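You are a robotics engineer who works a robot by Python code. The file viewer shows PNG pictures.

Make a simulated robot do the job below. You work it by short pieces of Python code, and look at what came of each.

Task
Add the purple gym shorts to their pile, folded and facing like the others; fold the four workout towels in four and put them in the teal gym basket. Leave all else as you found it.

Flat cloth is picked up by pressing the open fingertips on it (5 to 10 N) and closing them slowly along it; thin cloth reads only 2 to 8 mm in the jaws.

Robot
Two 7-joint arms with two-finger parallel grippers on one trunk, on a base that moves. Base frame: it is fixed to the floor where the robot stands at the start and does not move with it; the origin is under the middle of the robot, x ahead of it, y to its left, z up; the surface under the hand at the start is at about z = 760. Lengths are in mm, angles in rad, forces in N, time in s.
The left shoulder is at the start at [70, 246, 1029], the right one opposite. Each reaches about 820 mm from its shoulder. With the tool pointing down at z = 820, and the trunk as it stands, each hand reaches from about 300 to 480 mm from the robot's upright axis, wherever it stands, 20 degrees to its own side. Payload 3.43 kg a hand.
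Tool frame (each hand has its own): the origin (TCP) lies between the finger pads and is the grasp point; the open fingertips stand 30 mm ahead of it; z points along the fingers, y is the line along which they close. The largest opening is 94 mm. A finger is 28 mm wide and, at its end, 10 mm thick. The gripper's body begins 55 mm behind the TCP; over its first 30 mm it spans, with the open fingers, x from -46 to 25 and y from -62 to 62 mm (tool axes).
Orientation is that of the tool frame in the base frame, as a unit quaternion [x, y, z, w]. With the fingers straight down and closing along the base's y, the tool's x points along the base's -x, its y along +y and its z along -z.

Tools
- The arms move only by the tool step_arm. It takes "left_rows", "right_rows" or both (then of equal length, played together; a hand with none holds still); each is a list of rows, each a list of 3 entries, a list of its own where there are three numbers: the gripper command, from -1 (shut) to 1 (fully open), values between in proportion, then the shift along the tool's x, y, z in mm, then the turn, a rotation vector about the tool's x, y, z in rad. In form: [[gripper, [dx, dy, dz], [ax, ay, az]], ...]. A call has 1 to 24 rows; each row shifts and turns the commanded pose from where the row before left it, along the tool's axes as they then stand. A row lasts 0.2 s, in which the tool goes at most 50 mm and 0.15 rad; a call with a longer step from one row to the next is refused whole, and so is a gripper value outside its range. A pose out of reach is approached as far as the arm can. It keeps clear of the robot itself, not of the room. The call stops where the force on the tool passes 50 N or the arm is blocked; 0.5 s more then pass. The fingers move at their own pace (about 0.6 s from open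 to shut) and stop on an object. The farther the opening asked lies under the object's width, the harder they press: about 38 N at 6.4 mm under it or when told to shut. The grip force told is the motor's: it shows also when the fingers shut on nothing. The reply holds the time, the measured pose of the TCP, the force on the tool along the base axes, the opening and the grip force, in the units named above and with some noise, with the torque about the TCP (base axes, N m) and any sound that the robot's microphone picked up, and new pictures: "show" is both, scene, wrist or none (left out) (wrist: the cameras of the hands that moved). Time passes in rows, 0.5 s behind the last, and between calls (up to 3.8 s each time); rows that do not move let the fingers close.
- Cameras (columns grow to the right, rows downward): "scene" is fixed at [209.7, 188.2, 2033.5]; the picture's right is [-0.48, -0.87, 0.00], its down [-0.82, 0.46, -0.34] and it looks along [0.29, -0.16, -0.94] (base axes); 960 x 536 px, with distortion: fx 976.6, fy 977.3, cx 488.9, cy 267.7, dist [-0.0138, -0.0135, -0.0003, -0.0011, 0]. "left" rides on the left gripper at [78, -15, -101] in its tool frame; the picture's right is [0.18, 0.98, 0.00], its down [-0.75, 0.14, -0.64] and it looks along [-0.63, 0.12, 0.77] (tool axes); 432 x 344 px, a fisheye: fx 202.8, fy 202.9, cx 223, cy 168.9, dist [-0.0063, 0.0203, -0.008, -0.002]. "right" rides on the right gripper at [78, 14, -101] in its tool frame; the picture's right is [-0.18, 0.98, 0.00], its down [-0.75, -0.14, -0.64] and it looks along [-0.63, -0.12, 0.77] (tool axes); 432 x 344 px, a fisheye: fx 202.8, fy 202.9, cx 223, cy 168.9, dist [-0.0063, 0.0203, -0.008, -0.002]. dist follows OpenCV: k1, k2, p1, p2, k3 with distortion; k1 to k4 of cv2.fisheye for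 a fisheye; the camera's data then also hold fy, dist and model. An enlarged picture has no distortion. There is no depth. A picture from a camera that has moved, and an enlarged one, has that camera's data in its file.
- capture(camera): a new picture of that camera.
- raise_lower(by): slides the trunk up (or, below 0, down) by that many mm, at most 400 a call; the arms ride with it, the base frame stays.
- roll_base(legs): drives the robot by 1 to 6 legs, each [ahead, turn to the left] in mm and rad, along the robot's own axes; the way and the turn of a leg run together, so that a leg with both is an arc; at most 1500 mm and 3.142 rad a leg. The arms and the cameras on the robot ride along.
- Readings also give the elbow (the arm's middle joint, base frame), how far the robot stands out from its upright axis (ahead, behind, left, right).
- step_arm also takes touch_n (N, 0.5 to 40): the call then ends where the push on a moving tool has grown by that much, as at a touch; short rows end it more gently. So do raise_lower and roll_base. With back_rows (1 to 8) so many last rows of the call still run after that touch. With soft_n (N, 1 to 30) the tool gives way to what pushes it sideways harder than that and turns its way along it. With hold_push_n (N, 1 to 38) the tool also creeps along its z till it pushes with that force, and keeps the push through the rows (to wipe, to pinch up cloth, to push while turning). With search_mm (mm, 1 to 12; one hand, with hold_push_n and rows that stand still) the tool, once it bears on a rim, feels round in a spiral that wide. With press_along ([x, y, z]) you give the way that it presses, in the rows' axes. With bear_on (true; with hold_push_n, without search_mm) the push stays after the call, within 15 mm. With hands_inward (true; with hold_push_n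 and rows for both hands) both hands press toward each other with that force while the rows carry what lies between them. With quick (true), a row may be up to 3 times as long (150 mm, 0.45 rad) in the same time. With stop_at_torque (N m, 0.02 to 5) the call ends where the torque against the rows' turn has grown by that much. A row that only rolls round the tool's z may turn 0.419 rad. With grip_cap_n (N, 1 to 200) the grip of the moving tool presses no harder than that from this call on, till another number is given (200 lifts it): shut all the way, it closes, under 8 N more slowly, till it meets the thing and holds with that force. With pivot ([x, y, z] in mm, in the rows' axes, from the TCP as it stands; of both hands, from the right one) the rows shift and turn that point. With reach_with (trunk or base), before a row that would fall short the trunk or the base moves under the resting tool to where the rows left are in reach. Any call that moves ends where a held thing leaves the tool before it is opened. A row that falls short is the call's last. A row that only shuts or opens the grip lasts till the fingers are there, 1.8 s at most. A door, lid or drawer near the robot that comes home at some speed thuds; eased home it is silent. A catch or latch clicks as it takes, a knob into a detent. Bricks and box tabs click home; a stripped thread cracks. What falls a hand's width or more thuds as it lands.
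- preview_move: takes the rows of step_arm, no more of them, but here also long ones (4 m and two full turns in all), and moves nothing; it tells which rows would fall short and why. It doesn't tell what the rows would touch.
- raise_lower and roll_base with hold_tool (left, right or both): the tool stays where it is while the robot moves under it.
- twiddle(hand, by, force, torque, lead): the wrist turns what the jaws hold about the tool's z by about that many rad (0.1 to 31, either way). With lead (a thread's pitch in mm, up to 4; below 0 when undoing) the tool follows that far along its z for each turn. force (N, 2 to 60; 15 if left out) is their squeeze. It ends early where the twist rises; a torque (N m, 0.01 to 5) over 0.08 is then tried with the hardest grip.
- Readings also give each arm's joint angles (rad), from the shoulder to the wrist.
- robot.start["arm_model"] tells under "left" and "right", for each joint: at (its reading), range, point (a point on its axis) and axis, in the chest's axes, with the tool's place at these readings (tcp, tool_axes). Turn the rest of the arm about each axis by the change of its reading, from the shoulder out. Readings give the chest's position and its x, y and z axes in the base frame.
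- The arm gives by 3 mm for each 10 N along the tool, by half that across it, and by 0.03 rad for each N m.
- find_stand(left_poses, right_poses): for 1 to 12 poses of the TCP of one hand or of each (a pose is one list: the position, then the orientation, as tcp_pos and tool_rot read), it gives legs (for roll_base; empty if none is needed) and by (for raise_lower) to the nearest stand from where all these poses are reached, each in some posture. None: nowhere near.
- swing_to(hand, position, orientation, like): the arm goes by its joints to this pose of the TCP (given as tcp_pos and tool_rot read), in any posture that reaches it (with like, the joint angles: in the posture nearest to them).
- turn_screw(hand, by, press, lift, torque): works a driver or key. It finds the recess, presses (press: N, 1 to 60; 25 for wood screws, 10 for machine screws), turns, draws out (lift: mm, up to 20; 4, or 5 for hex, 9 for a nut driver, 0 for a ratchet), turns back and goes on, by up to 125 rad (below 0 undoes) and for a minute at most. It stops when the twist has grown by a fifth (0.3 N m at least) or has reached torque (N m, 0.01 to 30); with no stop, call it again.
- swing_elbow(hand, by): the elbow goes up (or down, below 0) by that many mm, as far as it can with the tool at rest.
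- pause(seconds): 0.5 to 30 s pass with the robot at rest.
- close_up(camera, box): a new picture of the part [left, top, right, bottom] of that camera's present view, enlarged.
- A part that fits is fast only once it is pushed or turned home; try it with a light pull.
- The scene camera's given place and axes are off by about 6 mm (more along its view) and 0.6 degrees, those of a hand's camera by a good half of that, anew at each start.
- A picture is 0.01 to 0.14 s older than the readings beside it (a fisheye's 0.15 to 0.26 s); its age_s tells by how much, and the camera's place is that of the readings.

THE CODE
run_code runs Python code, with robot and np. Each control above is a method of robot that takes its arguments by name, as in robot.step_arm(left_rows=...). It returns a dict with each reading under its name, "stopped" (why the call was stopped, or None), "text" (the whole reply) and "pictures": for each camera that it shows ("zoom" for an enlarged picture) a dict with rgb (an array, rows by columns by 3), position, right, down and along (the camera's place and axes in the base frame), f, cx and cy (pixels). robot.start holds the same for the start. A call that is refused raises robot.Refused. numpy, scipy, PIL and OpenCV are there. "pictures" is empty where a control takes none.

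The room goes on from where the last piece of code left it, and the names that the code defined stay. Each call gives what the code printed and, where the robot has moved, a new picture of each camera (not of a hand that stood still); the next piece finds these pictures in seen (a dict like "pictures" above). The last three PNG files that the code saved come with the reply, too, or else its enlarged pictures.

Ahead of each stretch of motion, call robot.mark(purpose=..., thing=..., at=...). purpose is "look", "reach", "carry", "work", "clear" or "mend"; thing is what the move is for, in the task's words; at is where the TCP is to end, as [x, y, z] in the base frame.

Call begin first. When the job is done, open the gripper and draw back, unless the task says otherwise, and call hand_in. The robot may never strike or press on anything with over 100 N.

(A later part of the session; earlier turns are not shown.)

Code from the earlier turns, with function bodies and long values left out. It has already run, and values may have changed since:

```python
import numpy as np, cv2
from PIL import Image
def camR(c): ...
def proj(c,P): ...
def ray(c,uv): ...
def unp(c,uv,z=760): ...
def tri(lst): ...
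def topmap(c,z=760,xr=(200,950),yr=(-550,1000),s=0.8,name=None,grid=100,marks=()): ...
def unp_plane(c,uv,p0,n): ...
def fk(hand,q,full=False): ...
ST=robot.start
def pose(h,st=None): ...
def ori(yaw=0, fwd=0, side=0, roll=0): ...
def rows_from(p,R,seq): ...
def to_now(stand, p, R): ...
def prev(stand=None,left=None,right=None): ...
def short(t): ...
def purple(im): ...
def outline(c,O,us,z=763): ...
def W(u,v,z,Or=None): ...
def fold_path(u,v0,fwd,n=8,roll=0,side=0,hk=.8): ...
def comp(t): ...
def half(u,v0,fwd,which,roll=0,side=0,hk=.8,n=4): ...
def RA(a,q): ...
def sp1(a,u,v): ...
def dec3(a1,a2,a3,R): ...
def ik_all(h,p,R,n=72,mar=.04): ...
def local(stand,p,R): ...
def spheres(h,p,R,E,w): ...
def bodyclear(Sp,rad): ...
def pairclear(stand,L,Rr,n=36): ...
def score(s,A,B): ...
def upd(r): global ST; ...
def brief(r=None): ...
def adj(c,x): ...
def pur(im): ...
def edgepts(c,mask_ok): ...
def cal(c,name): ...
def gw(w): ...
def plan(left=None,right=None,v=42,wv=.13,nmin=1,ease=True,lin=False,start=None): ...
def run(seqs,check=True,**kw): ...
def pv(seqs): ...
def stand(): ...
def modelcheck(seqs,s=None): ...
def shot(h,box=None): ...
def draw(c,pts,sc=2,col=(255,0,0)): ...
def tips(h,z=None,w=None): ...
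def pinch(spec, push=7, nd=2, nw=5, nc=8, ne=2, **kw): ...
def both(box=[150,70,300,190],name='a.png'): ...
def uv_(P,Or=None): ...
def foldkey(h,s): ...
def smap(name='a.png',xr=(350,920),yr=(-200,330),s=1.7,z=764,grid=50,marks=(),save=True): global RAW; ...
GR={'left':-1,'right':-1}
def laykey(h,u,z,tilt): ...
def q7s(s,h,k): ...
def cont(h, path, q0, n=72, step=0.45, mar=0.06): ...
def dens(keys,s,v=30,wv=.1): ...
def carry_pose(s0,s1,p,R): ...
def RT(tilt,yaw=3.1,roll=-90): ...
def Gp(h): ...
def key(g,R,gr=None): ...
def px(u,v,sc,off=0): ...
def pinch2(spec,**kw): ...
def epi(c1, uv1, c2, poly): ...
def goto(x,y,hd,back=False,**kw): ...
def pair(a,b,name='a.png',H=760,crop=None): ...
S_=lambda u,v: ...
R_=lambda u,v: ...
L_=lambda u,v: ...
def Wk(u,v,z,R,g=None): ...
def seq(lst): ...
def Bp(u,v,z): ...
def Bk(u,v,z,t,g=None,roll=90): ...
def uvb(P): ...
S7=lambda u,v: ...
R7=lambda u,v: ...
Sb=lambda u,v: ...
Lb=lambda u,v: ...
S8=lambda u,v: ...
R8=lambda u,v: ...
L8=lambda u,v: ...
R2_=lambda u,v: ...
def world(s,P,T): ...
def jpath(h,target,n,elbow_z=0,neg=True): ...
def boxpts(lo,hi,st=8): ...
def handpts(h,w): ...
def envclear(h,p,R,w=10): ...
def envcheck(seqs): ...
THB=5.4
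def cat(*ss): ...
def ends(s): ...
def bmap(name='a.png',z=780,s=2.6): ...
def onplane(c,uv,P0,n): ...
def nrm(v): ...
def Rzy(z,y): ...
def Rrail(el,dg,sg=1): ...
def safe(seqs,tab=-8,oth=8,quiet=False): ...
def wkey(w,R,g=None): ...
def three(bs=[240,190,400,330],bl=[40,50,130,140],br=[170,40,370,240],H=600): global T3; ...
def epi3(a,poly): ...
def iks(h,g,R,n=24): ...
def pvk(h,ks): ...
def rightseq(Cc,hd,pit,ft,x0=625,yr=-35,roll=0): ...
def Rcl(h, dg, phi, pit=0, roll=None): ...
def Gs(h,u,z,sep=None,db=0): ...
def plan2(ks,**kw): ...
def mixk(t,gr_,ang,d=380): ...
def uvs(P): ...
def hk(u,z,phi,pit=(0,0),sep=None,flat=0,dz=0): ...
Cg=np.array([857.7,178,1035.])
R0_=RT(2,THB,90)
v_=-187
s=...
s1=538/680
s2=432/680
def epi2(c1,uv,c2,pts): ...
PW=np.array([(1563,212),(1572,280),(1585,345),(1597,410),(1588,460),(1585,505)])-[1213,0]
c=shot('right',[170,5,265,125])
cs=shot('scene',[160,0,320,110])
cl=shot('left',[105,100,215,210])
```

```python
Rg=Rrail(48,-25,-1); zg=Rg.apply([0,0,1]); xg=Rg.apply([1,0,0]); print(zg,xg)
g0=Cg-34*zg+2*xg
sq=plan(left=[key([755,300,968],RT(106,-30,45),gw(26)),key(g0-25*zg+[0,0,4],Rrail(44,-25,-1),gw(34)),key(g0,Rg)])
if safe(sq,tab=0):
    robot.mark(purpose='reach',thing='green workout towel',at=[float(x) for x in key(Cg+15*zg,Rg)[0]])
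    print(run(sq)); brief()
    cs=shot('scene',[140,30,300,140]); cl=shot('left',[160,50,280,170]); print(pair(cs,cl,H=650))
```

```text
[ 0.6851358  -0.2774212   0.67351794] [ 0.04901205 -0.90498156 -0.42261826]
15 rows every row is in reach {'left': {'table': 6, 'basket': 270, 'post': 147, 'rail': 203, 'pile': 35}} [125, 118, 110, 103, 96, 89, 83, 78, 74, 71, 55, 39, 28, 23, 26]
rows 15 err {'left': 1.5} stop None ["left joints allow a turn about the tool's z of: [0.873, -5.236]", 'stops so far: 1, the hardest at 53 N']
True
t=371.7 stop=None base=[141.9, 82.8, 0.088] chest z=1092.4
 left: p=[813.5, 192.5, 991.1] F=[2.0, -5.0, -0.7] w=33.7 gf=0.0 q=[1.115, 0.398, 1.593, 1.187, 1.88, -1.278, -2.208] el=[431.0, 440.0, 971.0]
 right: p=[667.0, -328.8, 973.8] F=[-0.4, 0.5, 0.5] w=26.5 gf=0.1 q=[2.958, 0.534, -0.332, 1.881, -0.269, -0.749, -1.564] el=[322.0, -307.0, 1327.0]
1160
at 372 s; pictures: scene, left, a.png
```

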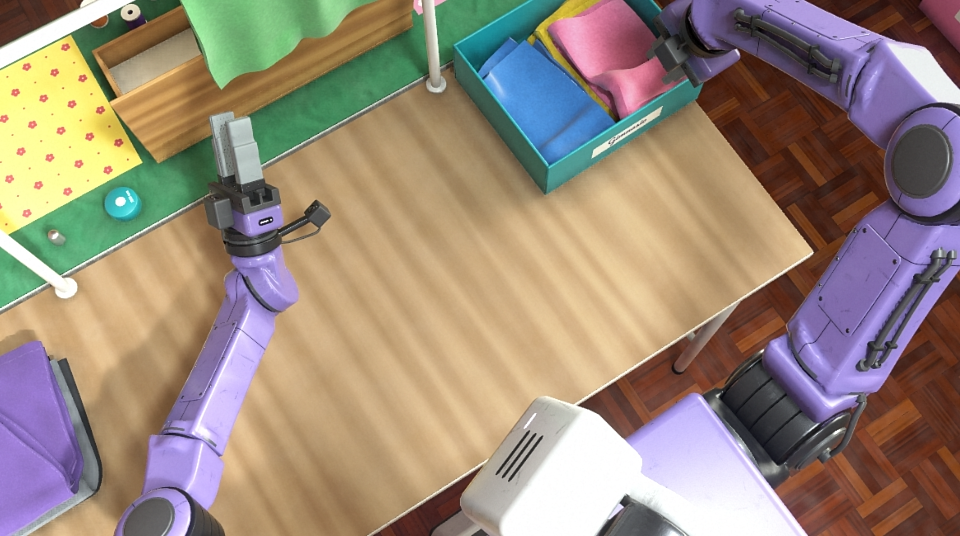

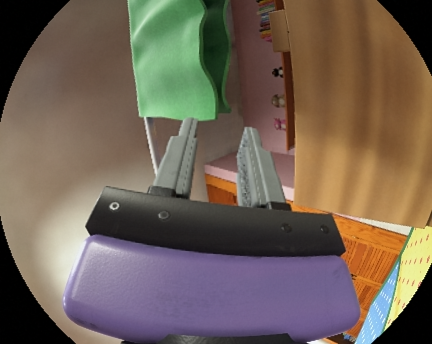

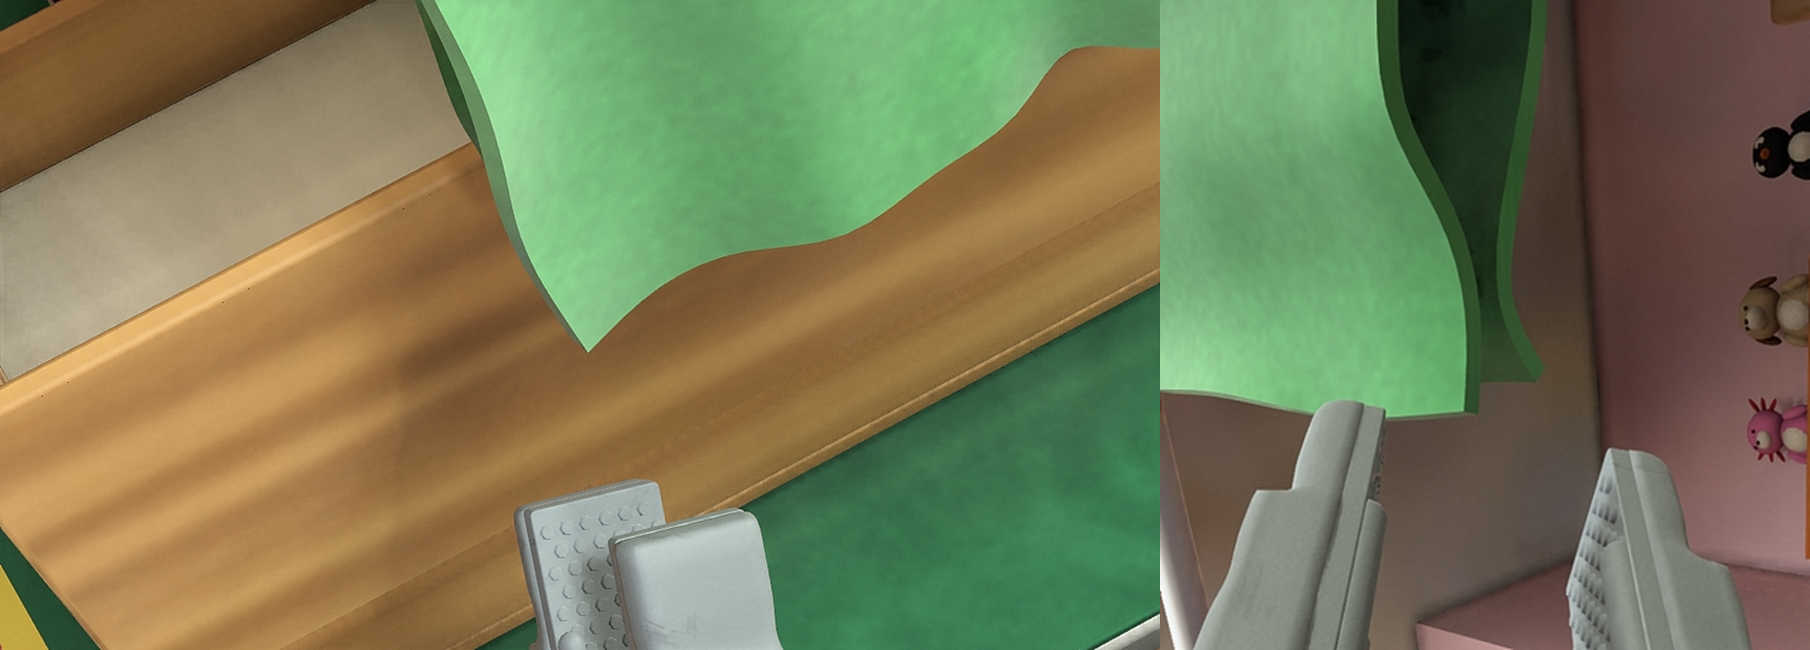

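```python
s1=538/650; s2=432/650
Cg,e=tri([(cs,np.array((587,348))*s1),(cl,np.array((311,412))*s2)]); print(Cg,e,np.round(pose('left')[1].inv().apply(Cg-Gp('left')),1))
PS=np.array([(588,350),(640,303),(700,264),(760,250),(845,236),(930,178),(1010,117)])*s1
for b_ in [(312,340),(312,280),(295,220),(255,140),(228,70)]:
    p,e=epi2(cl,np.array(b_)*s2,cs,PS); print('front',np.round(p-Cg,1),e)
for z in (1030,1038,1046,1054):
    print(z,np.round(unp(cl,np.array([(381,376),(355,330),(344,280),(352,200),(372,100)])*s2,z)-Cg))
print(cl['position'])
```

```text
[ 855.8  176.4 1037.8] [0.9, 0.9] [-3.3 -2.8 34.9]
front [  3.7 -13.4   0.8] 0.2
front [  5.7 -24.1   0.6] 0.0
front [  3.9 -34.5   0.8] 0.1
front [ -1.2 -47.9   2.3] 0.0
front [ -3.1 -59.    4.1] 0.2
1030 [[ 12.  -5.  -8.]
 [  7. -15.  -8.]
 [  6. -23.  -8.]
 [ 10. -36.  -8.]
 [ 18. -52.  -8.]]
1038 [[ 20.  -4.   0.]
 [ 14. -14.   0.]
 [ 13. -23.   0.]
 [ 18. -37.   0.]
 [ 26. -53.   0.]]
1046 [[ 28.  -2.   8.]
 [ 22. -13.   8.]
 [ 21. -23.   8.]
 [ 26. -37.   8.]
 [ 35. -54.   8.]]
1054 [[ 36.  -1.  16.]
 [ 30. -12.  16.]
 [ 28. -22.  16.]
 [ 34. -37.  16.]
 [ 43. -56.  16.]]
[738.90683744 146.42928517 898.3496138 ]
at 372 s; pictures: none, as the robot has not moved
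```

```python
G2=Cg+np.array([-4,-11,18.])
s={'left':seq([(Cg+[-13,0,-18],Rg,34),(Cg+[-5,-7,-6],Rg,34),(Cg+[-4,-10,6],Rg,34),(G2,Rg,34)])}
if safe(s):
    print(run(s)); brief()
    cs=shot('scene',[140,20,300,130]); cl=shot('left',[160,60,280,180]); print(pair(cs,cl,H=650))
```

```text
4 rows every row is in reach {'left': {'table': 18, 'basket': 259, 'post': 206, 'rail': 156, 'pile': 210}} [35, 47, 59, 71]
rows 4 err {'left': 1.0} stop None ["left joints allow a turn about the tool's z of: [0.698, -5.236]", 'stops so far: 1, the hardest at 53 N']
True
t=373.1 stop=None base=[141.9, 82.8, 0.088] chest z=1092.4
 left: p=[830.7, 174.3, 1036.2] F=[2.3, -5.3, -0.7] w=33.7 gf=0.1 q=[1.185, 0.347, 1.621, 1.168, 1.915, -1.197, -2.279] el=[444.0, 427.0, 988.0]
 right: p=[666.7, -328.8, 973.9] F=[-0.4, 0.4, 0.4] w=26.5 gf=0.1 q=[2.958, 0.536, -0.332, 1.881, -0.269, -0.75, -1.566] el=[322.0, -307.0, 1327.0]
1160
at 374 s; pictures: scene, left, a.png
```

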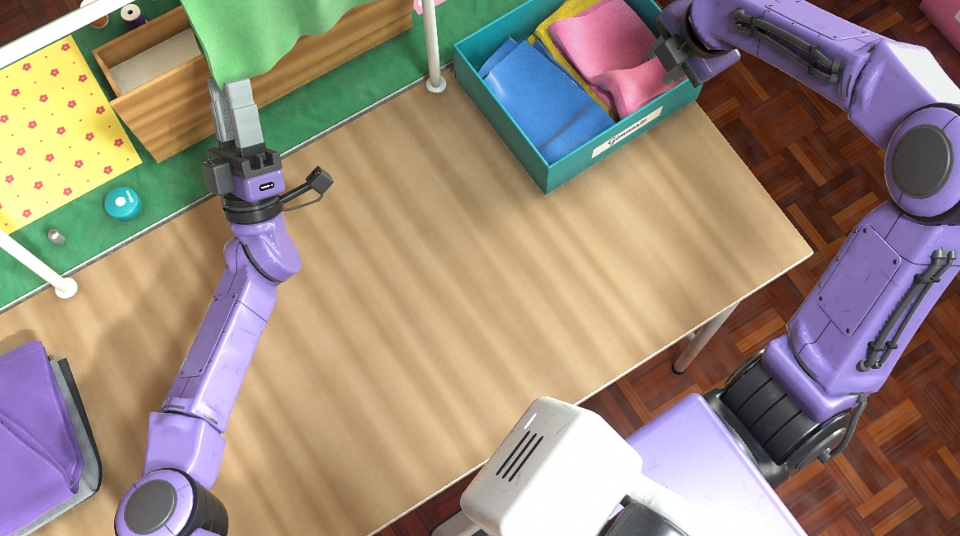

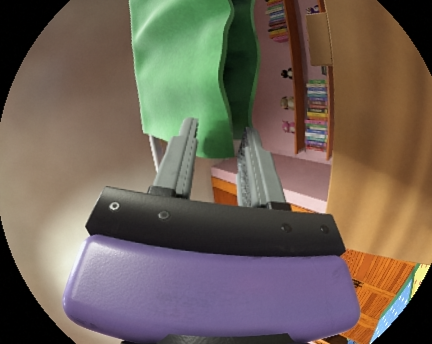

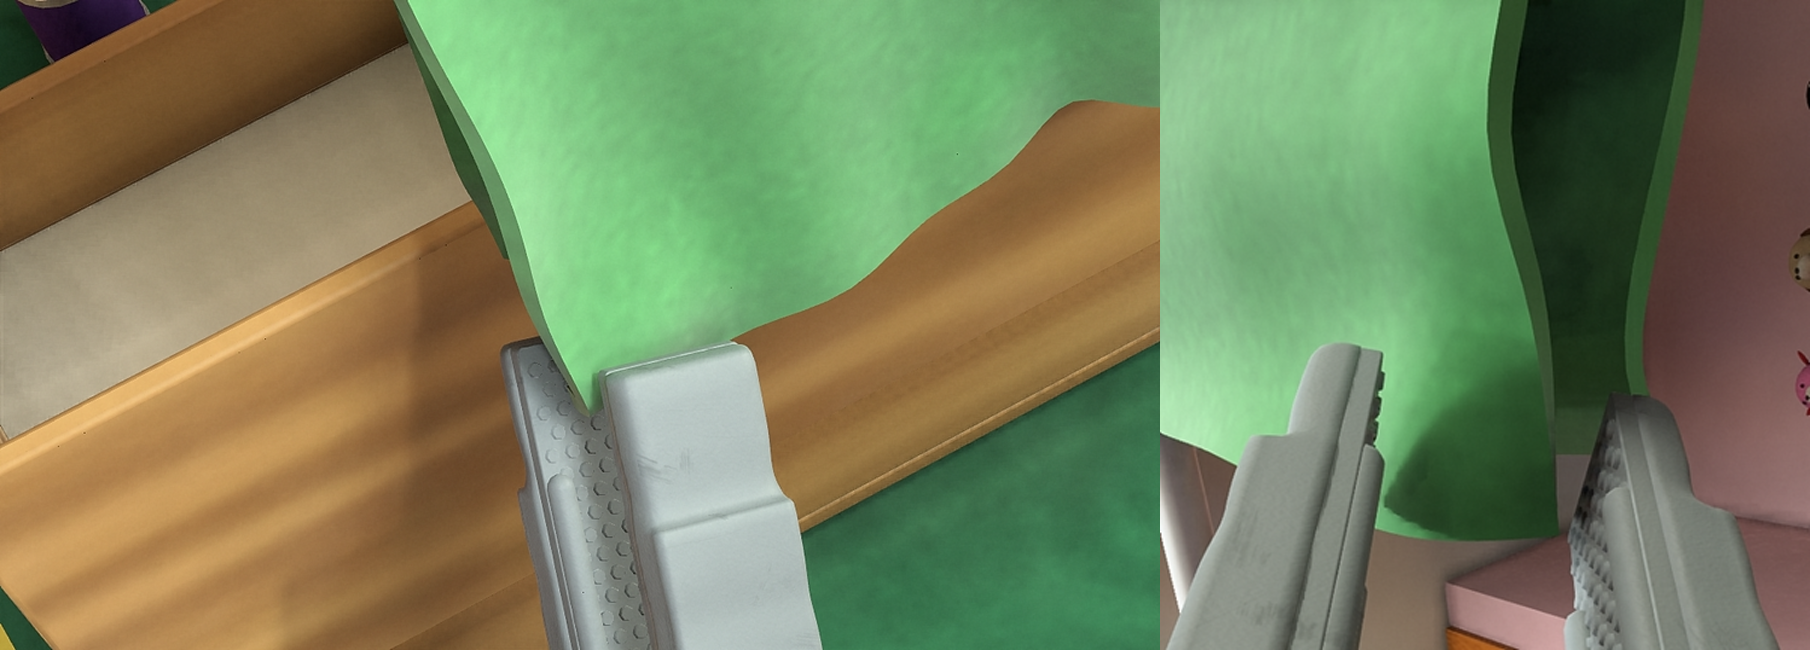

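```python
s={'left':seq([(G2+[0,0,1],Rg,22),(G2+[0,0,1],Rg,10),(G2+[0,0,1],Rg,-1),(G2+[0,0,1],Rg,-1)])}
print(run(s)); brief()
cs=shot('scene',[140,20,300,130]); cl=shot('left',[160,60,280,180]); print(pair(cs,cl,H=650))
```

```text
rows 4 err {'left': 0.6} stop None ["left joints allow a turn about the tool's z of: [0.698, -5.236]", 'stops so far: 1, the hardest at 53 N']
True
t=380.3 stop=None base=[141.9, 82.8, 0.088] chest z=1092.4
 left: p=[831.8, 173.6, 1036.3] F=[1.9, -5.3, -0.5] w=4.5 gf=10.7 q=[1.194, 0.351, 1.613, 1.166, 1.906, -1.185, -2.272] el=[444.0, 428.0, 990.0]
 right: p=[666.8, -328.9, 973.9] F=[-0.3, 0.4, 0.5] w=26.5 gf=0.1 q=[2.958, 0.536, -0.332, 1.881, -0.269, -0.75, -1.566] el=[322.0, -307.0, 1327.0]
1160
at 380 s; pictures: scene, left, a.png
```

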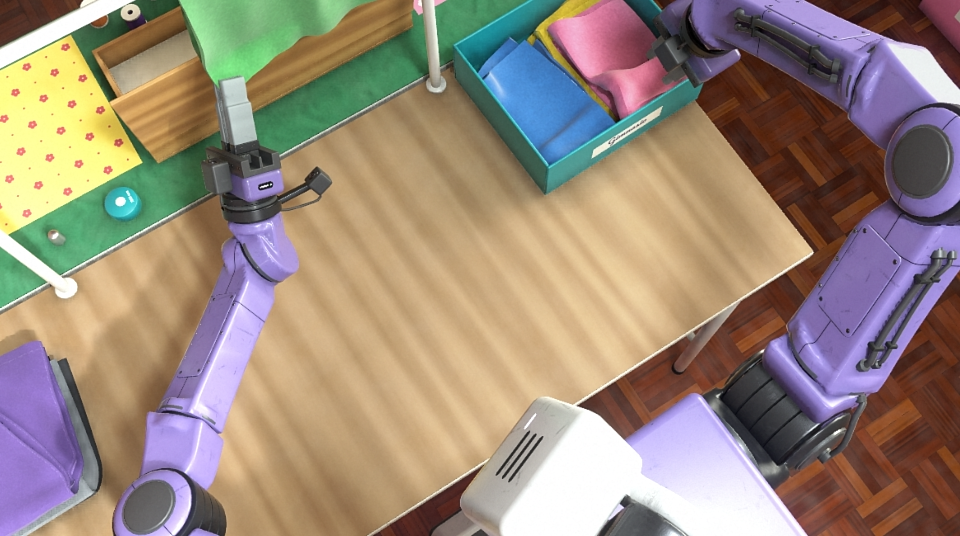

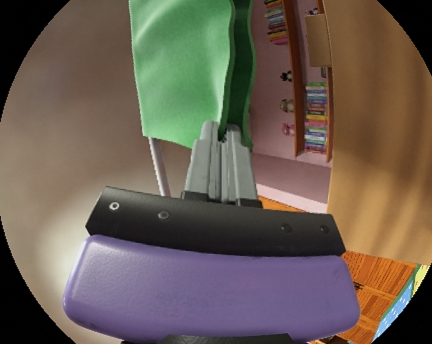

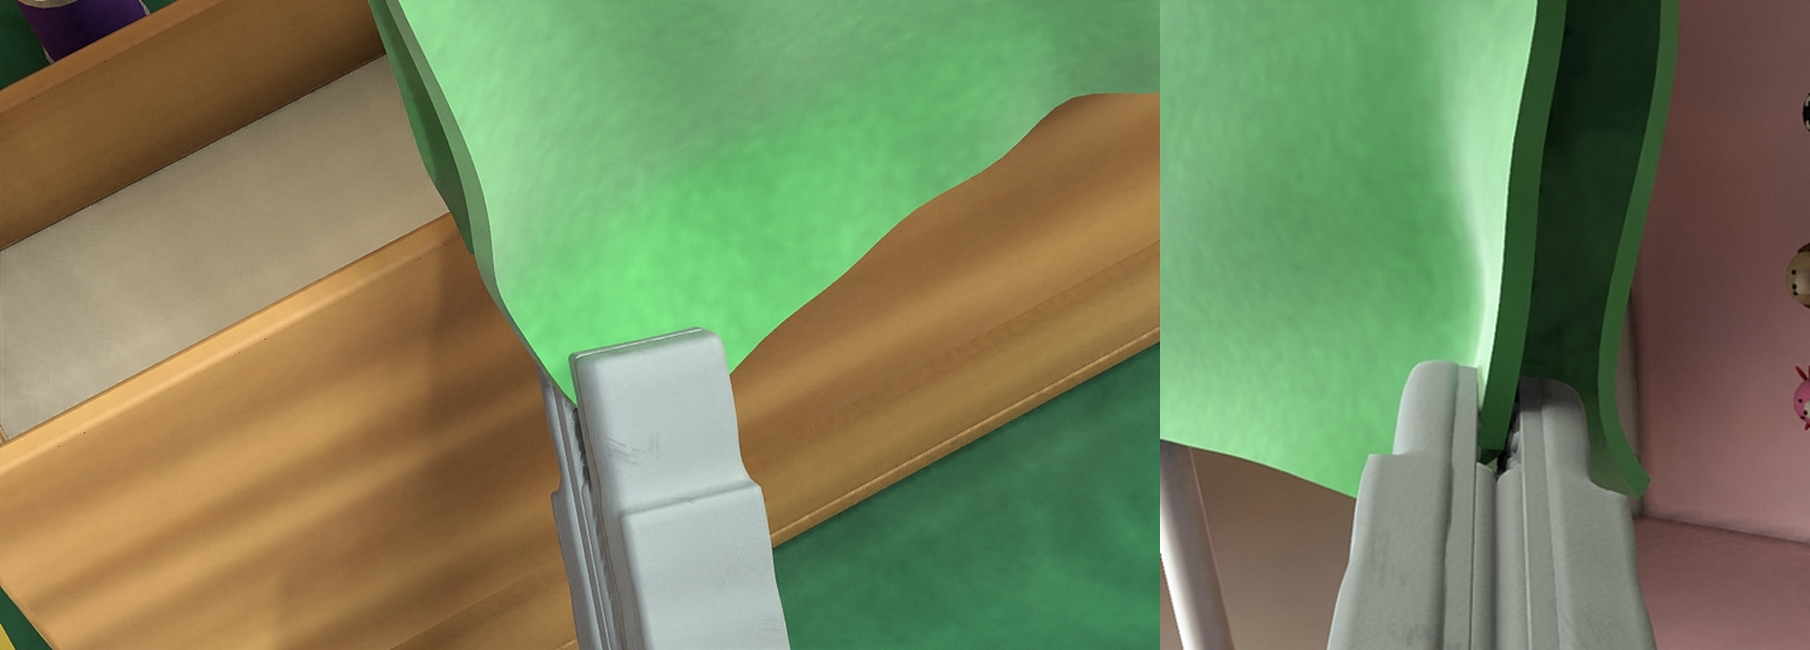

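```python
GR['left']=-1
def tot(s,h): 
    Rs=[pose(h)[1]]+[k[1] for k in s[h]]; return round(np.degrees(sum((a.inv()*b).magnitude() for a,b in zip(Rs[:-1],Rs[1:]))))
SS_={}
for yw,route,fr in ((-45,-1,(.25,.55,.85,1)),(-55,-1,(.2,.45,.75,.95)),(-65,-1,(.15,.4,.7,.95)),(-45,1,(.1,.3,.6,.9)),(-30,1,(.15,.4,.7,.95))):
    rl=[90+route*180*f for f in fr]
    k2=[key([770,185,1085],RT(120,(yw-22)/2,rl[0])),key([685,175,1200],RT(98,yw,rl[1])),key([640,175,1350],RT(75,yw,rl[2])),key([625,180,1495],RT(60,yw/2,rl[3]))]
    s=plan(left=k2,v=40); s2_=plan(left=[key([690,218,1340],RT(45,28,-90))],v=19,wv=.08,start=ends(s))
    SS_[(yw,route)]=s; print(yw,route,len(s['left']),tot(cat(s,s2_),'left'),pv(s),'|',pv(cat(s,s2_)))
Rr_=[wkey([590,-280,1130],RT(32,18,75)),wkey([555,-215,1065],RT(50,32,50)),wkey([520,-165,1005],RT(70,46,22)),wkey([492,-135,968],RT(86,54,0),gw(40))]
sR=plan(right=Rr_,v=36); print(safe(sR))
print(pvk('right',Rr_+rightseq([656,120,965],50,0,50)))
```

```text
-45 -1 24 212 every row is in reach | every row is in reach
-55 -1 24 215 every row is in reach | every row is in reach
-65 -1 26 237 every row is in reach | every row is in reach
-45 1 33 298 every row is in reach | every row is in reach
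-30 1 33 280 L[10,11,12,13,14,15,16,17,18,19,20,21,22,23,24] joint 5 8.0 | L[8,9,10,11,12,13,14,15,16,17,18,19,20,21,22,23,24] joint 5 32.0
15 rows every row is in reach {'right': {'table': 100, 'basket': 64, 'post': 174, 'rail': 226, 'pile': 497}} [72, 72, 72, 72, 72, 72, 72, 72, 72, 72, 72, 72, 72, 72, 72]
True
R[7,8,9,13,14,15,16,17,18] joint 1, 7 11.0
at 380 s; pictures: scene
```

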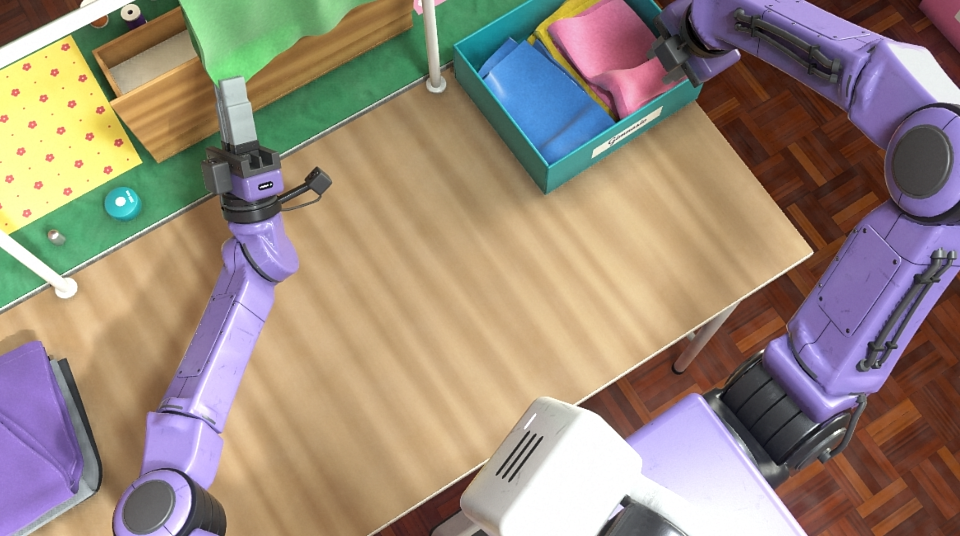

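```python
sq=SS_[(-55,-1)]
if safe(sq):
    robot.mark(purpose='carry',thing='green workout towel',at=[float(x) for x in sq['left'][-1][0]])
    print(run(sq)); brief()
```

```text
24 rows every row is in reach {'left': {'table': 63, 'basket': 278, 'post': 203, 'rail': 156, 'pile': 182}} [80, 99, 124, 149, 174, 181, 184, 187, 189, 190, 190, 189, 188, 186, 183, 180, 175, 169, 160, 149, 134, 117, 99, 89]
rows 24 err {'left': 2.7} stop None ["left joints allow a turn about the tool's z of: [2.443, -3.84]", 'stops so far: 1, the hardest at 53 N']
True
t=385.7 stop=None base=[141.9, 82.8, 0.088] chest z=1091.8
 left: p=[602.4, 194.7, 1510.2] F=[0.9, -3.3, -0.2] w=4.7 gf=11.1 q=[2.838, 0.339, 1.232, 0.956, -0.328, -1.539, -0.766] el=[276.0, 411.0, 1358.0]
 right: p=[666.9, -328.9, 973.8] F=[0.0, 0.3, 0.9] w=26.5 gf=0.1 q=[2.958, 0.536, -0.332, 1.88, -0.269, -0.752, -1.566] el=[321.0, -307.0, 1327.0]
at 386 s; pictures: scene, left
```

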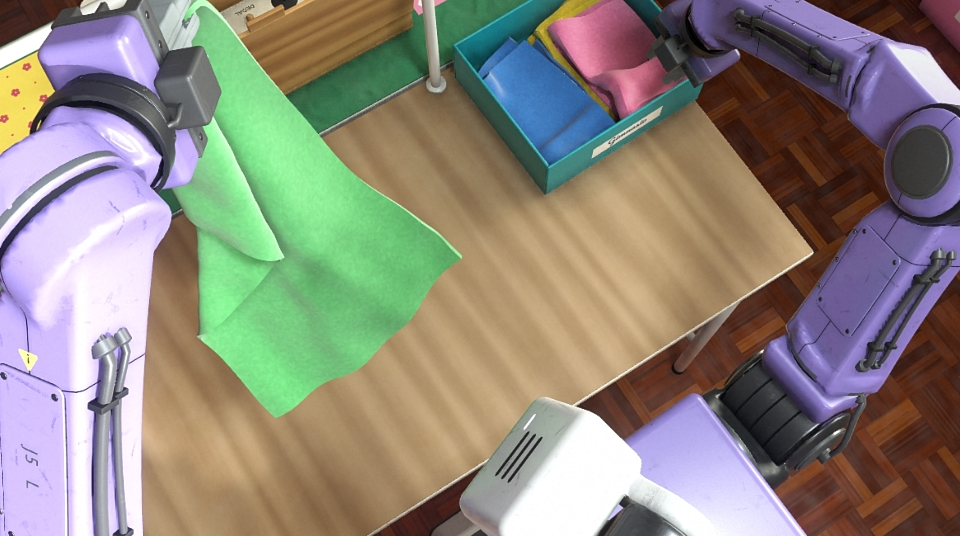

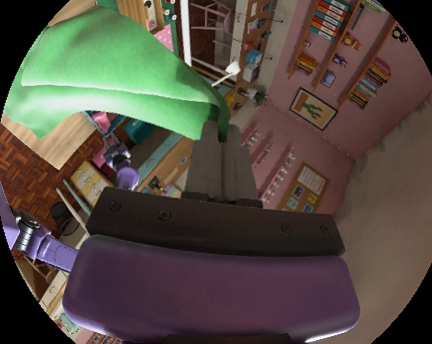

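```python
Rw=RT(86,54,0); tgt=wkey([492,-135,968],Rw,gw(40))
iks('right',tgt[0]+Rw.apply([0,0,30]),Rw,36)
cs=shot('scene'); cl=shot('left')
Image.fromarray(np.hstack([draw(cl,[],536/344)[:536],cs['rgb']])).save('a.png')
```

```text
right [621.  43. 953.] dist 286
   [ 2.46  0.16  0.03  2.39  2.69 -1.6  -2.7 ] [ 441. -185. 1296.]
   [ 2.45  0.33  0.08  2.39  2.57 -1.44 -2.85] [ 440. -232. 1285.]
   [ 2.27  1.    0.36  2.39  2.22 -0.8   2.86] [ 401. -381. 1177.]
   [ 2.12  1.15  0.54  2.39  2.19 -0.64  2.7 ] [ 384. -404. 1138.]
   [ 1.8   1.28  0.88  2.39  2.19 -0.48  2.51] [ 366. -418. 1097.]
   [ 1.16  1.35  1.54  2.39  2.29 -0.33  2.24] [ 345. -425. 1053.]
   [ 0.49  1.29  2.22  2.39  2.64 -0.21  1.72] [ 324. -423. 1010.]
   [ 2.47 -0.01 -0.    2.39 -1.4   1.76 -0.48] [ 438. -137. 1299.]
   [ 2.46  0.16  0.03  2.39 -1.4   1.6  -0.51] [ 441. -185. 1296.]
   [ 2.45  0.33  0.08  2.39 -1.4   1.44 -0.54] [ 440. -232. 1285.]
   [ 2.44  0.5   0.12  2.39 -1.39  1.28 -0.57] [ 435. -276. 1267.]
   [ 2.4   0.67  0.18  2.39 -1.38  1.12 -0.61] [ 427. -317. 1243.]
   [ 2.35  0.84  0.25  2.39 -1.36  0.96 -0.65] [ 416. -352. 1213.]
   [ 2.27  1.    0.36  2.39 -1.33  0.8  -0.7 ] [ 401. -381. 1177.]
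   [ 2.12  1.15  0.54  2.39 -1.28  0.64 -0.77] [ 384. -404. 1138.]
   [ 1.8   1.28  0.88  2.39 -1.2   0.48 -0.87] [ 366. -418. 1097.]
   [ 1.16  1.35  1.54  2.39 -1.02  0.33 -1.07] [ 345. -425. 1053.]
   [ 0.49  1.29  2.22  2.39 -0.61  0.21 -1.52] [ 324. -423. 1010.]
   [ 2.45 -0.35 -0.09  2.39 -1.37  2.06 -0.41] [ 422.  -44. 1284.]
   [ 2.46 -0.18 -0.04  2.39 -1.39  1.91 -0.45] [ 432.  -90. 1295.]
at 390 s; pictures: a.png
```

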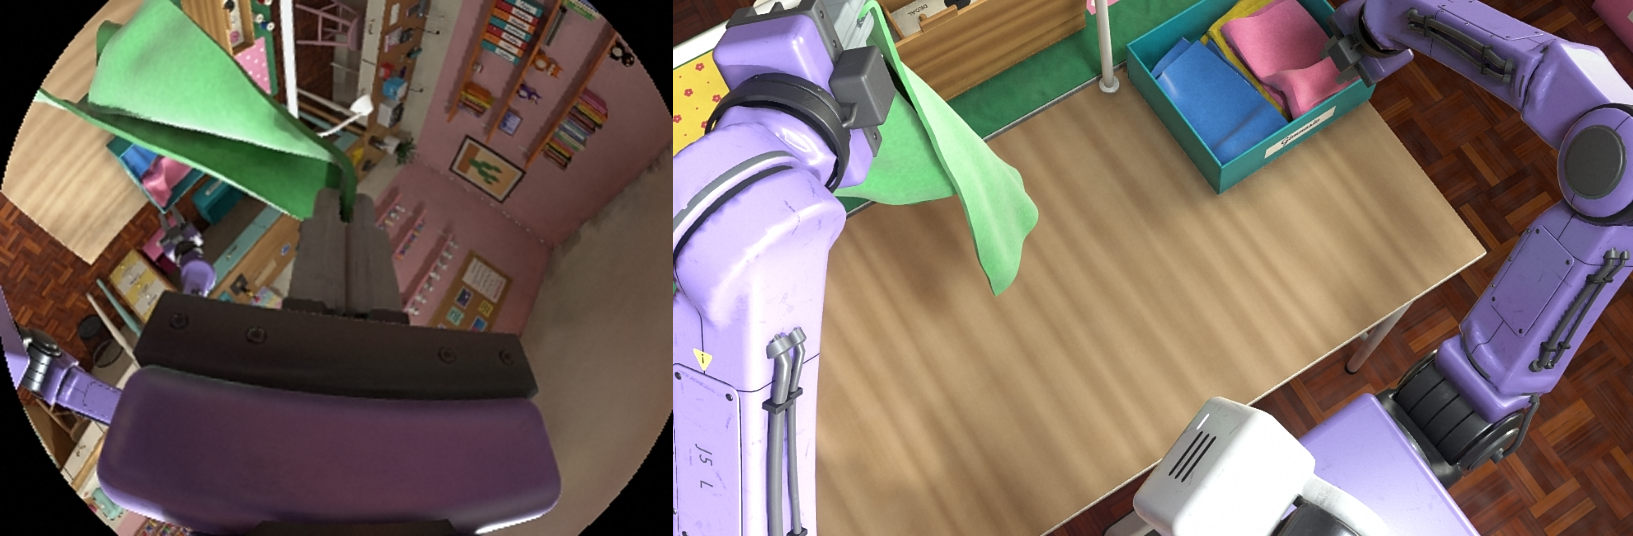

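```python
q0=np.array(ST['right_joint angles']); q1=np.array([0.255,1.216,2.452,2.414,-2.80,-0.30,0.80]); s_=stand()
for t in np.linspace(0,1,9):
    P,T,pts,ax=fk('right',q0+(q1-q0)*t,True); p,R=world(s_,P,T)
    print(round(t,2),np.round(p),np.round(R.apply([0,0,1]),2),np.round(world(s_,pts[3],np.eye(3))[0]),{k:round(float(v)) for k,v in envclear('right',p,R).items()})
tail=rightseq([656,120,965],50,0,50)
for nm,mid in {'A':[wkey([600,-250,1150],RT(10,0,60)),wkey([560,-120,1120],RT(20,10,20)),wkey([530,-110,1060],RT(50,30,5))],
               'B':[wkey([620,-200,1120],RT(10,20,60)),wkey([600,-60,1080],RT(25,20,10)),wkey([540,-70,1020],RT(60,35,0))],
               'C':[wkey([560,-280,1150],RT(20,-10,60)),wkey([520,-190,1130],RT(40,0,30)),wkey([500,-150,1060],RT(65,25,10))]}.items():
    print(nm,pvk('right',mid+[tgt]+tail))
```

```text
0.0 [ 666. -329.  974.] [ 0.31  0.03 -0.95] [ 321. -307. 1327.] {'table': 197, 'basket': 112, 'post': 254, 'rail': 224, 'pile': 834}
0.12 [ 657. -211.  870.] [ 0.15  0.1  -0.98] [ 393. -312. 1282.] {'table': 95, 'basket': 11, 'post': 189, 'rail': 220, 'pile': 700}
0.25 [615. -96. 802.] [ 0.05  0.24 -0.97] [ 441. -319. 1219.] {'table': 26, 'basket': 20, 'post': 198, 'rail': 276, 'pile': 588}
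0.38 [569.   4. 781.] [ 0.01  0.45 -0.9 ] [ 463. -330. 1150.] {'table': 2, 'basket': 58, 'post': 242, 'rail': 328, 'pile': 502}
0.5 [541.  75. 799.] [ 0.03  0.65 -0.76] [ 459. -344. 1085.] {'table': 18, 'basket': 118, 'post': 278, 'rail': 352, 'pile': 434}
0.62 [542. 106. 838.] [ 0.14  0.8  -0.58] [ 435. -361. 1031.] {'table': 41, 'basket': 129, 'post': 303, 'rail': 365, 'pile': 408}
0.75 [563.  98. 876.] [ 0.3   0.86 -0.41] [ 396. -380.  995.] {'table': 56, 'basket': 130, 'post': 299, 'rail': 374, 'pile': 415}
0.88 [586.  62. 907.] [ 0.47  0.84 -0.28] [ 352. -399.  979.] {'table': 72, 'basket': 127, 'post': 278, 'rail': 365, 'pile': 455}
1.0 [598.  19. 931.] [ 0.59  0.78 -0.19] [ 312. -417.  983.] {'table': 87, 'basket': 117, 'post': 266, 'rail': 353, 'pile': 501}
A R[7,8,9,13,14,16,17,18] joint 1 29.0
B R[7,8,9,13,14,16,17,18] joint 1 29.0
C R[7,8,9,13,14,16,17,18] joint 1, 7 56.0
at 394 s; pictures: scene
```

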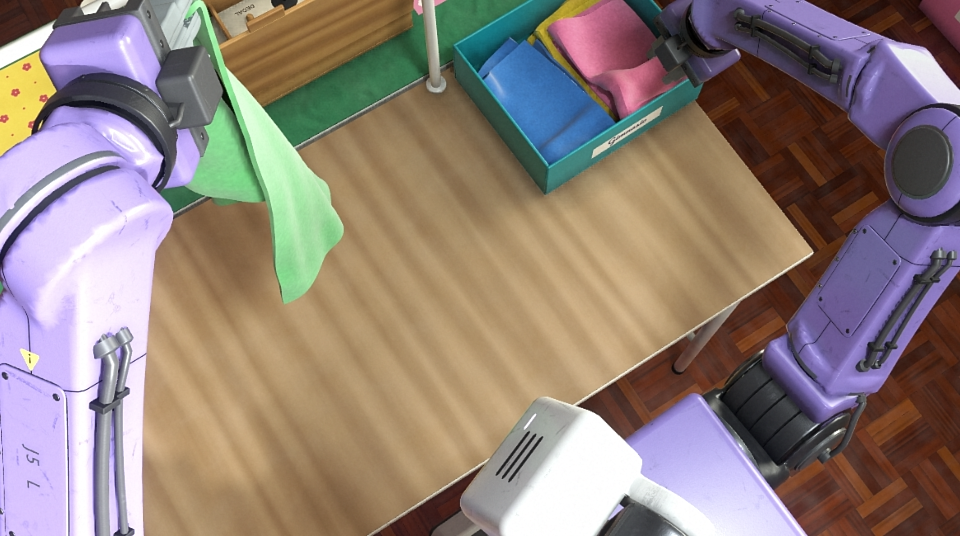

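```python
cs=shot('scene',[220,150,380,320]); cl=shot('left',[5,5,125,125]); print(pair(cs,cl,H=680))
```

```text
1213
at 398 s; pictures: a.png
```

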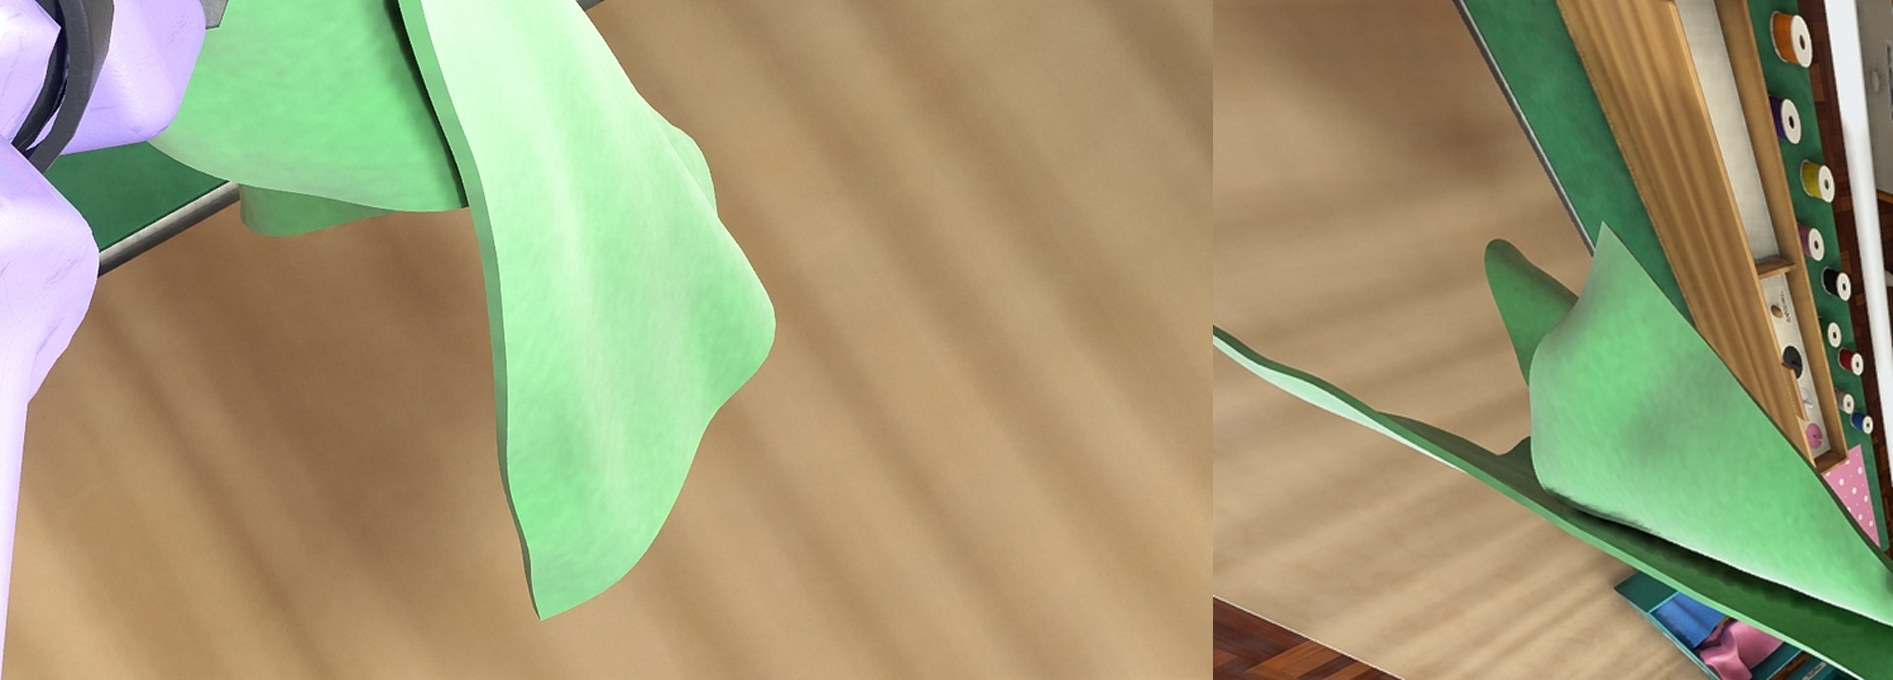

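```python
s1=538/680; G=Gp('left'); print(G)
z0=G[2]-378
P0=unp(cs,np.array([(540,618)])*s1,z0)[0]; print(np.round(P0-G))
for a_,dz in (((625,578),-7),((668,518),-14),((712,420),-24),((773,340),-36)):
    d=unp(cs,np.array([a_])*s1,z0+dz)[0]-P0; print(np.round(d),round(np.degrees(np.arctan2(d[1],d[0]))))
```

```text
[ 625.4049437   182.61707064 1495.2074891 ]
[ -71.   39. -378.]
[  2. -23.  -7.] -85
[ 14. -39. -14.] -70
[ 36. -60. -24.] -59
[ 53. -84. -36.] -58
at 398 s; pictures: none, as the robot has not moved
```

```python
for Cc in ([640,145,962],[665,150,1000]):
  for hd in (5,20,35):
    for pit in (-12,0):
        tail=rightseq(Cc,hd,pit,50)
        r=[]
        for mid in ([wkey([600,-200,1130],RT(20,5,60)),wkey([520,-20,1090],RT(45,hd,20))],[wkey([580,-150,1130],RT(10,0,45)),wkey([480,40,1130],RT(35,hd,0))]):
            r.append(pvk('right',mid+tail))
        print(Cc,hd,pit,r)
```

```text
[640, 145, 962] 5 -12 ["R[3,6,7,8,9,10,11,14,15,16] robot's body 6.0", 'every row is in reach']
[640, 145, 962] 5 0 ["R[3,5,6,7] robot's body 34.0", 'every row is in reach']
[640, 145, 962] 20 -12 ['R[6,7,8,9,10,11,14,15,16] joint 1, 7 35.0', 'every row is in reach']
[640, 145, 962] 20 0 ['R[5,6,7,11,12,14,15,16] joint 1, 7 8.0', 'every row is in reach']
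[640, 145, 962] 35 -12 ['R[6,7,14,15,16] joint 1, 7 35.0', 'R[3] joint 1 26.0']
[640, 145, 962] 35 0 ['R[5,6,7,11,12,14,15,16] joint 1, 7 9.0', 'R[3,5] joint 1 25.0']
[665, 150, 1000] 5 -12 ['R[6,7,8,14,15,16] joint 1, 7 35.0', 'every row is in reach']
[665, 150, 1000] 5 0 ["R[3,5,6,7,11,12,14,15,16] robot's body 17.0", 'every row is in reach']
[665, 150, 1000] 20 -12 ['R[6,7,8,14,15,16] joint 1, 7 35.0', 'every row is in reach']
[665, 150, 1000] 20 0 ['R[5,6,7,11,12,14,15,16] joint 1, 7 8.0', 'every row is in reach']
[665, 150, 1000] 35 -12 ['R[6,7,8,9,10,11,14,15,16] joint 1, 7 35.0', 'R[3] joint 1 65.0']
[665, 150, 1000] 35 0 ['R[5,6,7,11,12,14,15,16] joint 1, 7 10.0', 'R[3,5] joint 1 59.0']
at 402 s; pictures: scene
```

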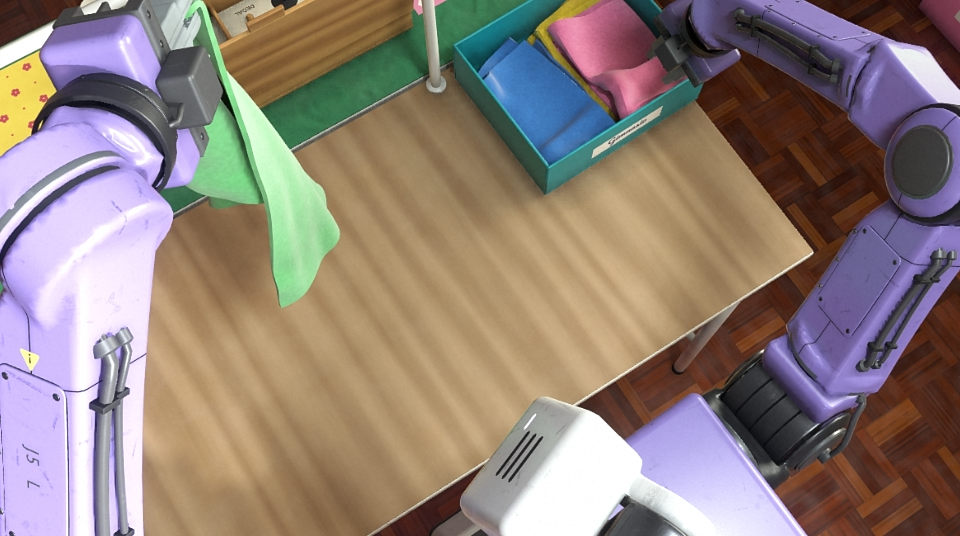

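```python
sq=plan(left=[key([695,222,1338],RT(45,44,-90))],v=19,wv=.085)
if safe(sq):
    robot.mark(purpose='carry',thing='green workout towel',at=[float(x) for x in sq['left'][-1][0]])
    print(run(sq)); brief()
```

```text
16 rows every row is in reach {'left': {'table': 579, 'basket': 579, 'post': 295, 'rail': 194, 'pile': 608}} [89, 89, 88, 86, 84, 82, 79, 76, 73, 69, 66, 62, 56, 52, 45, 41]
rows 16 err {'left': 1.0} stop None ["left joints allow a turn about the tool's z of: [3.84, -2.094]", 'stops so far: 1, the hardest at 53 N']
True
t=405.5 stop=None base=[141.9, 82.8, 0.088] chest z=1092.1
 left: p=[679.2, 206.5, 1359.6] F=[0.4, -2.2, -0.4] w=4.5 gf=10.6 q=[2.7, -0.147, 0.822, 0.764, -0.302, -2.121, 0.326] el=[334.0, 282.0, 1340.0]
 right: p=[666.7, -329.1, 973.9] F=[0.4, -0.1, 0.9] w=26.5 gf=0.0 q=[2.958, 0.536, -0.332, 1.88, -0.269, -0.75, -1.566] el=[322.0, -307.1, 1327.0]
at 406 s; pictures: scene, left
```

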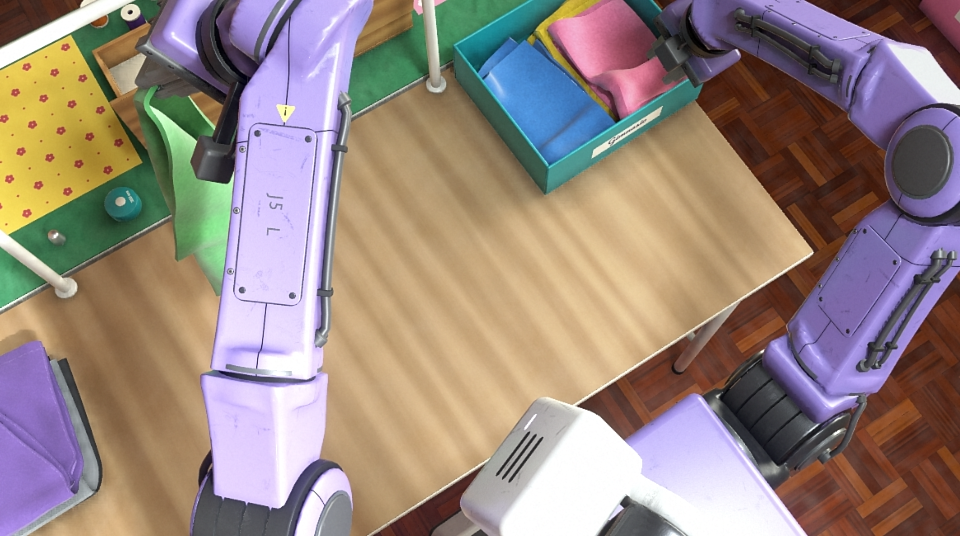

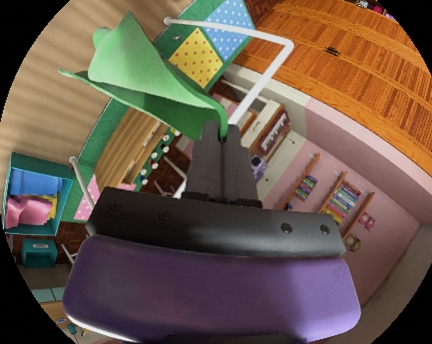

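```python
cl=shot('left',[35,15,165,145]); Image.fromarray(draw(cl,[],2)).save('a.png')
G=Gp('left'); c_=shot('left')
for dz in (365,380,395): print(np.round(unp(c_,np.array([(58,70)]),G[2]-dz)))
```

```text
[[641. 160. 974.]]
[[643. 159. 959.]]
[[646. 157. 944.]]
at 410 s; pictures: a.png
```

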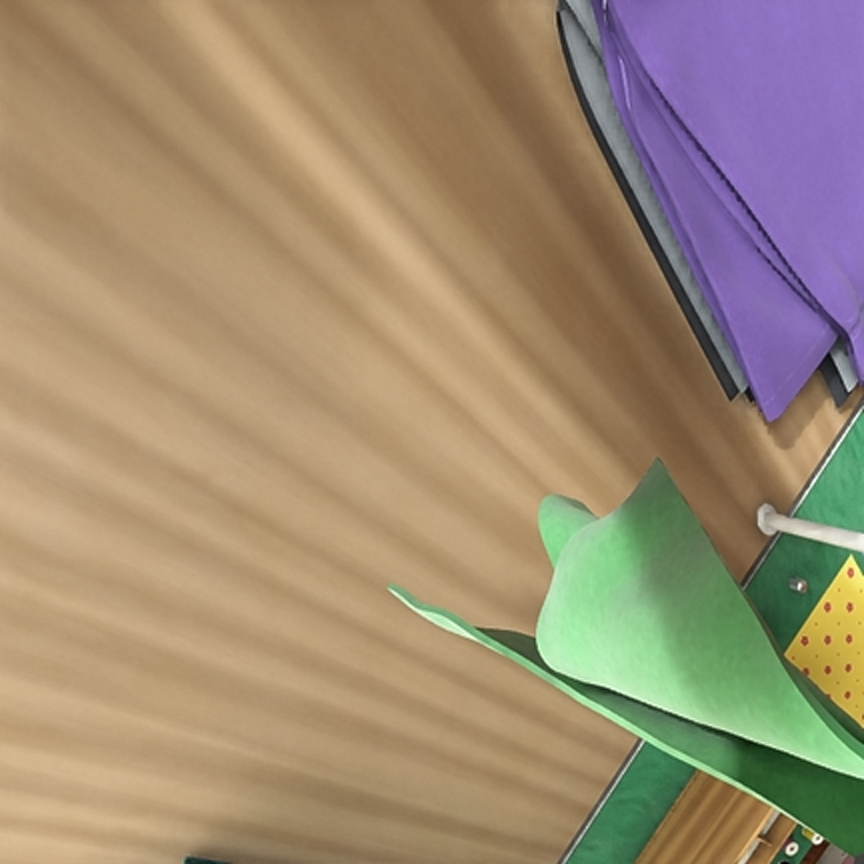

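```python
P0=unp(cl,np.array([(388,588)])/2,960)[0]; print(P0)
for a_,dz in (((430,615),-7),((470,636),-16),((530,636),-28)):
    d=unp(cl,np.array([a_])/2,960+dz)[0]-P0; print(np.round(d),round(np.degrees(np.arctan2(d[1],d[0]))))
Rq=RT(88,10,0); zq=Rq.apply([0,0,1])
Rr_=[wkey([580,-150,1130],RT(10,0,45)),wkey([480,40,1130],RT(35,10,0),gw(34)),wkey([410,95,1055],RT(65,10,0),gw(40)),key(P0+[0,0,6]-45*zq,Rq)]
sq=plan(right=Rr_,v=42)
print(safe(sq)); print(np.round([p+R.apply([0,0,30]) for p,R,g in sq['right']]))
idx=np.linspace(0,len(sq['right'])-1,9).round().astype(int)[1:]
print(pvk('right',[sq['right'][i] for i in idx]+rightseq(P0,10,-2,50)[1:]))
```

```text
[631.56208234 164.64450901 960.        ]
[20. -1. -7.] -2
[ 41.   1. -16.] 2
[ 69.  26. -28.] 21
22 rows every row is in reach {'right': {'table': 112, 'basket': 91, 'post': 223, 'rail': 226, 'pile': 353}} [44, 44, 44, 44, 44, 44, 44, 44, 44, 44, 44, 44, 44, 44, 44, 44, 44, 44, 44, 44, 44, 44]
True
[[ 672. -320.  942.]
 [ 664. -303.  935.]
 [ 655. -280.  928.]
 [ 646. -256.  922.]
 [ 638. -230.  918.]
 [ 631. -203.  915.]
 [ 624. -175.  914.]
 [ 618. -146.  913.]
 [ 614. -111.  917.]
 [ 611.  -71.  924.]
 [ 609.  -31.  932.]
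 [ 607.    7.  940.]
 [ 605.   40.  947.]
 [ 604.   65.  950.]
 [ 605.   85.  953.]
 [ 606.  102.  956.]
 [ 607.  117.  959.]
 [ 606.  129.  962.]
 [ 603.  140.  965.]
 [ 597.  149.  966.]
 [ 591.  155.  967.]
 [ 587.  157.  968.]]
every row is in reach
at 410 s; pictures: scene
```

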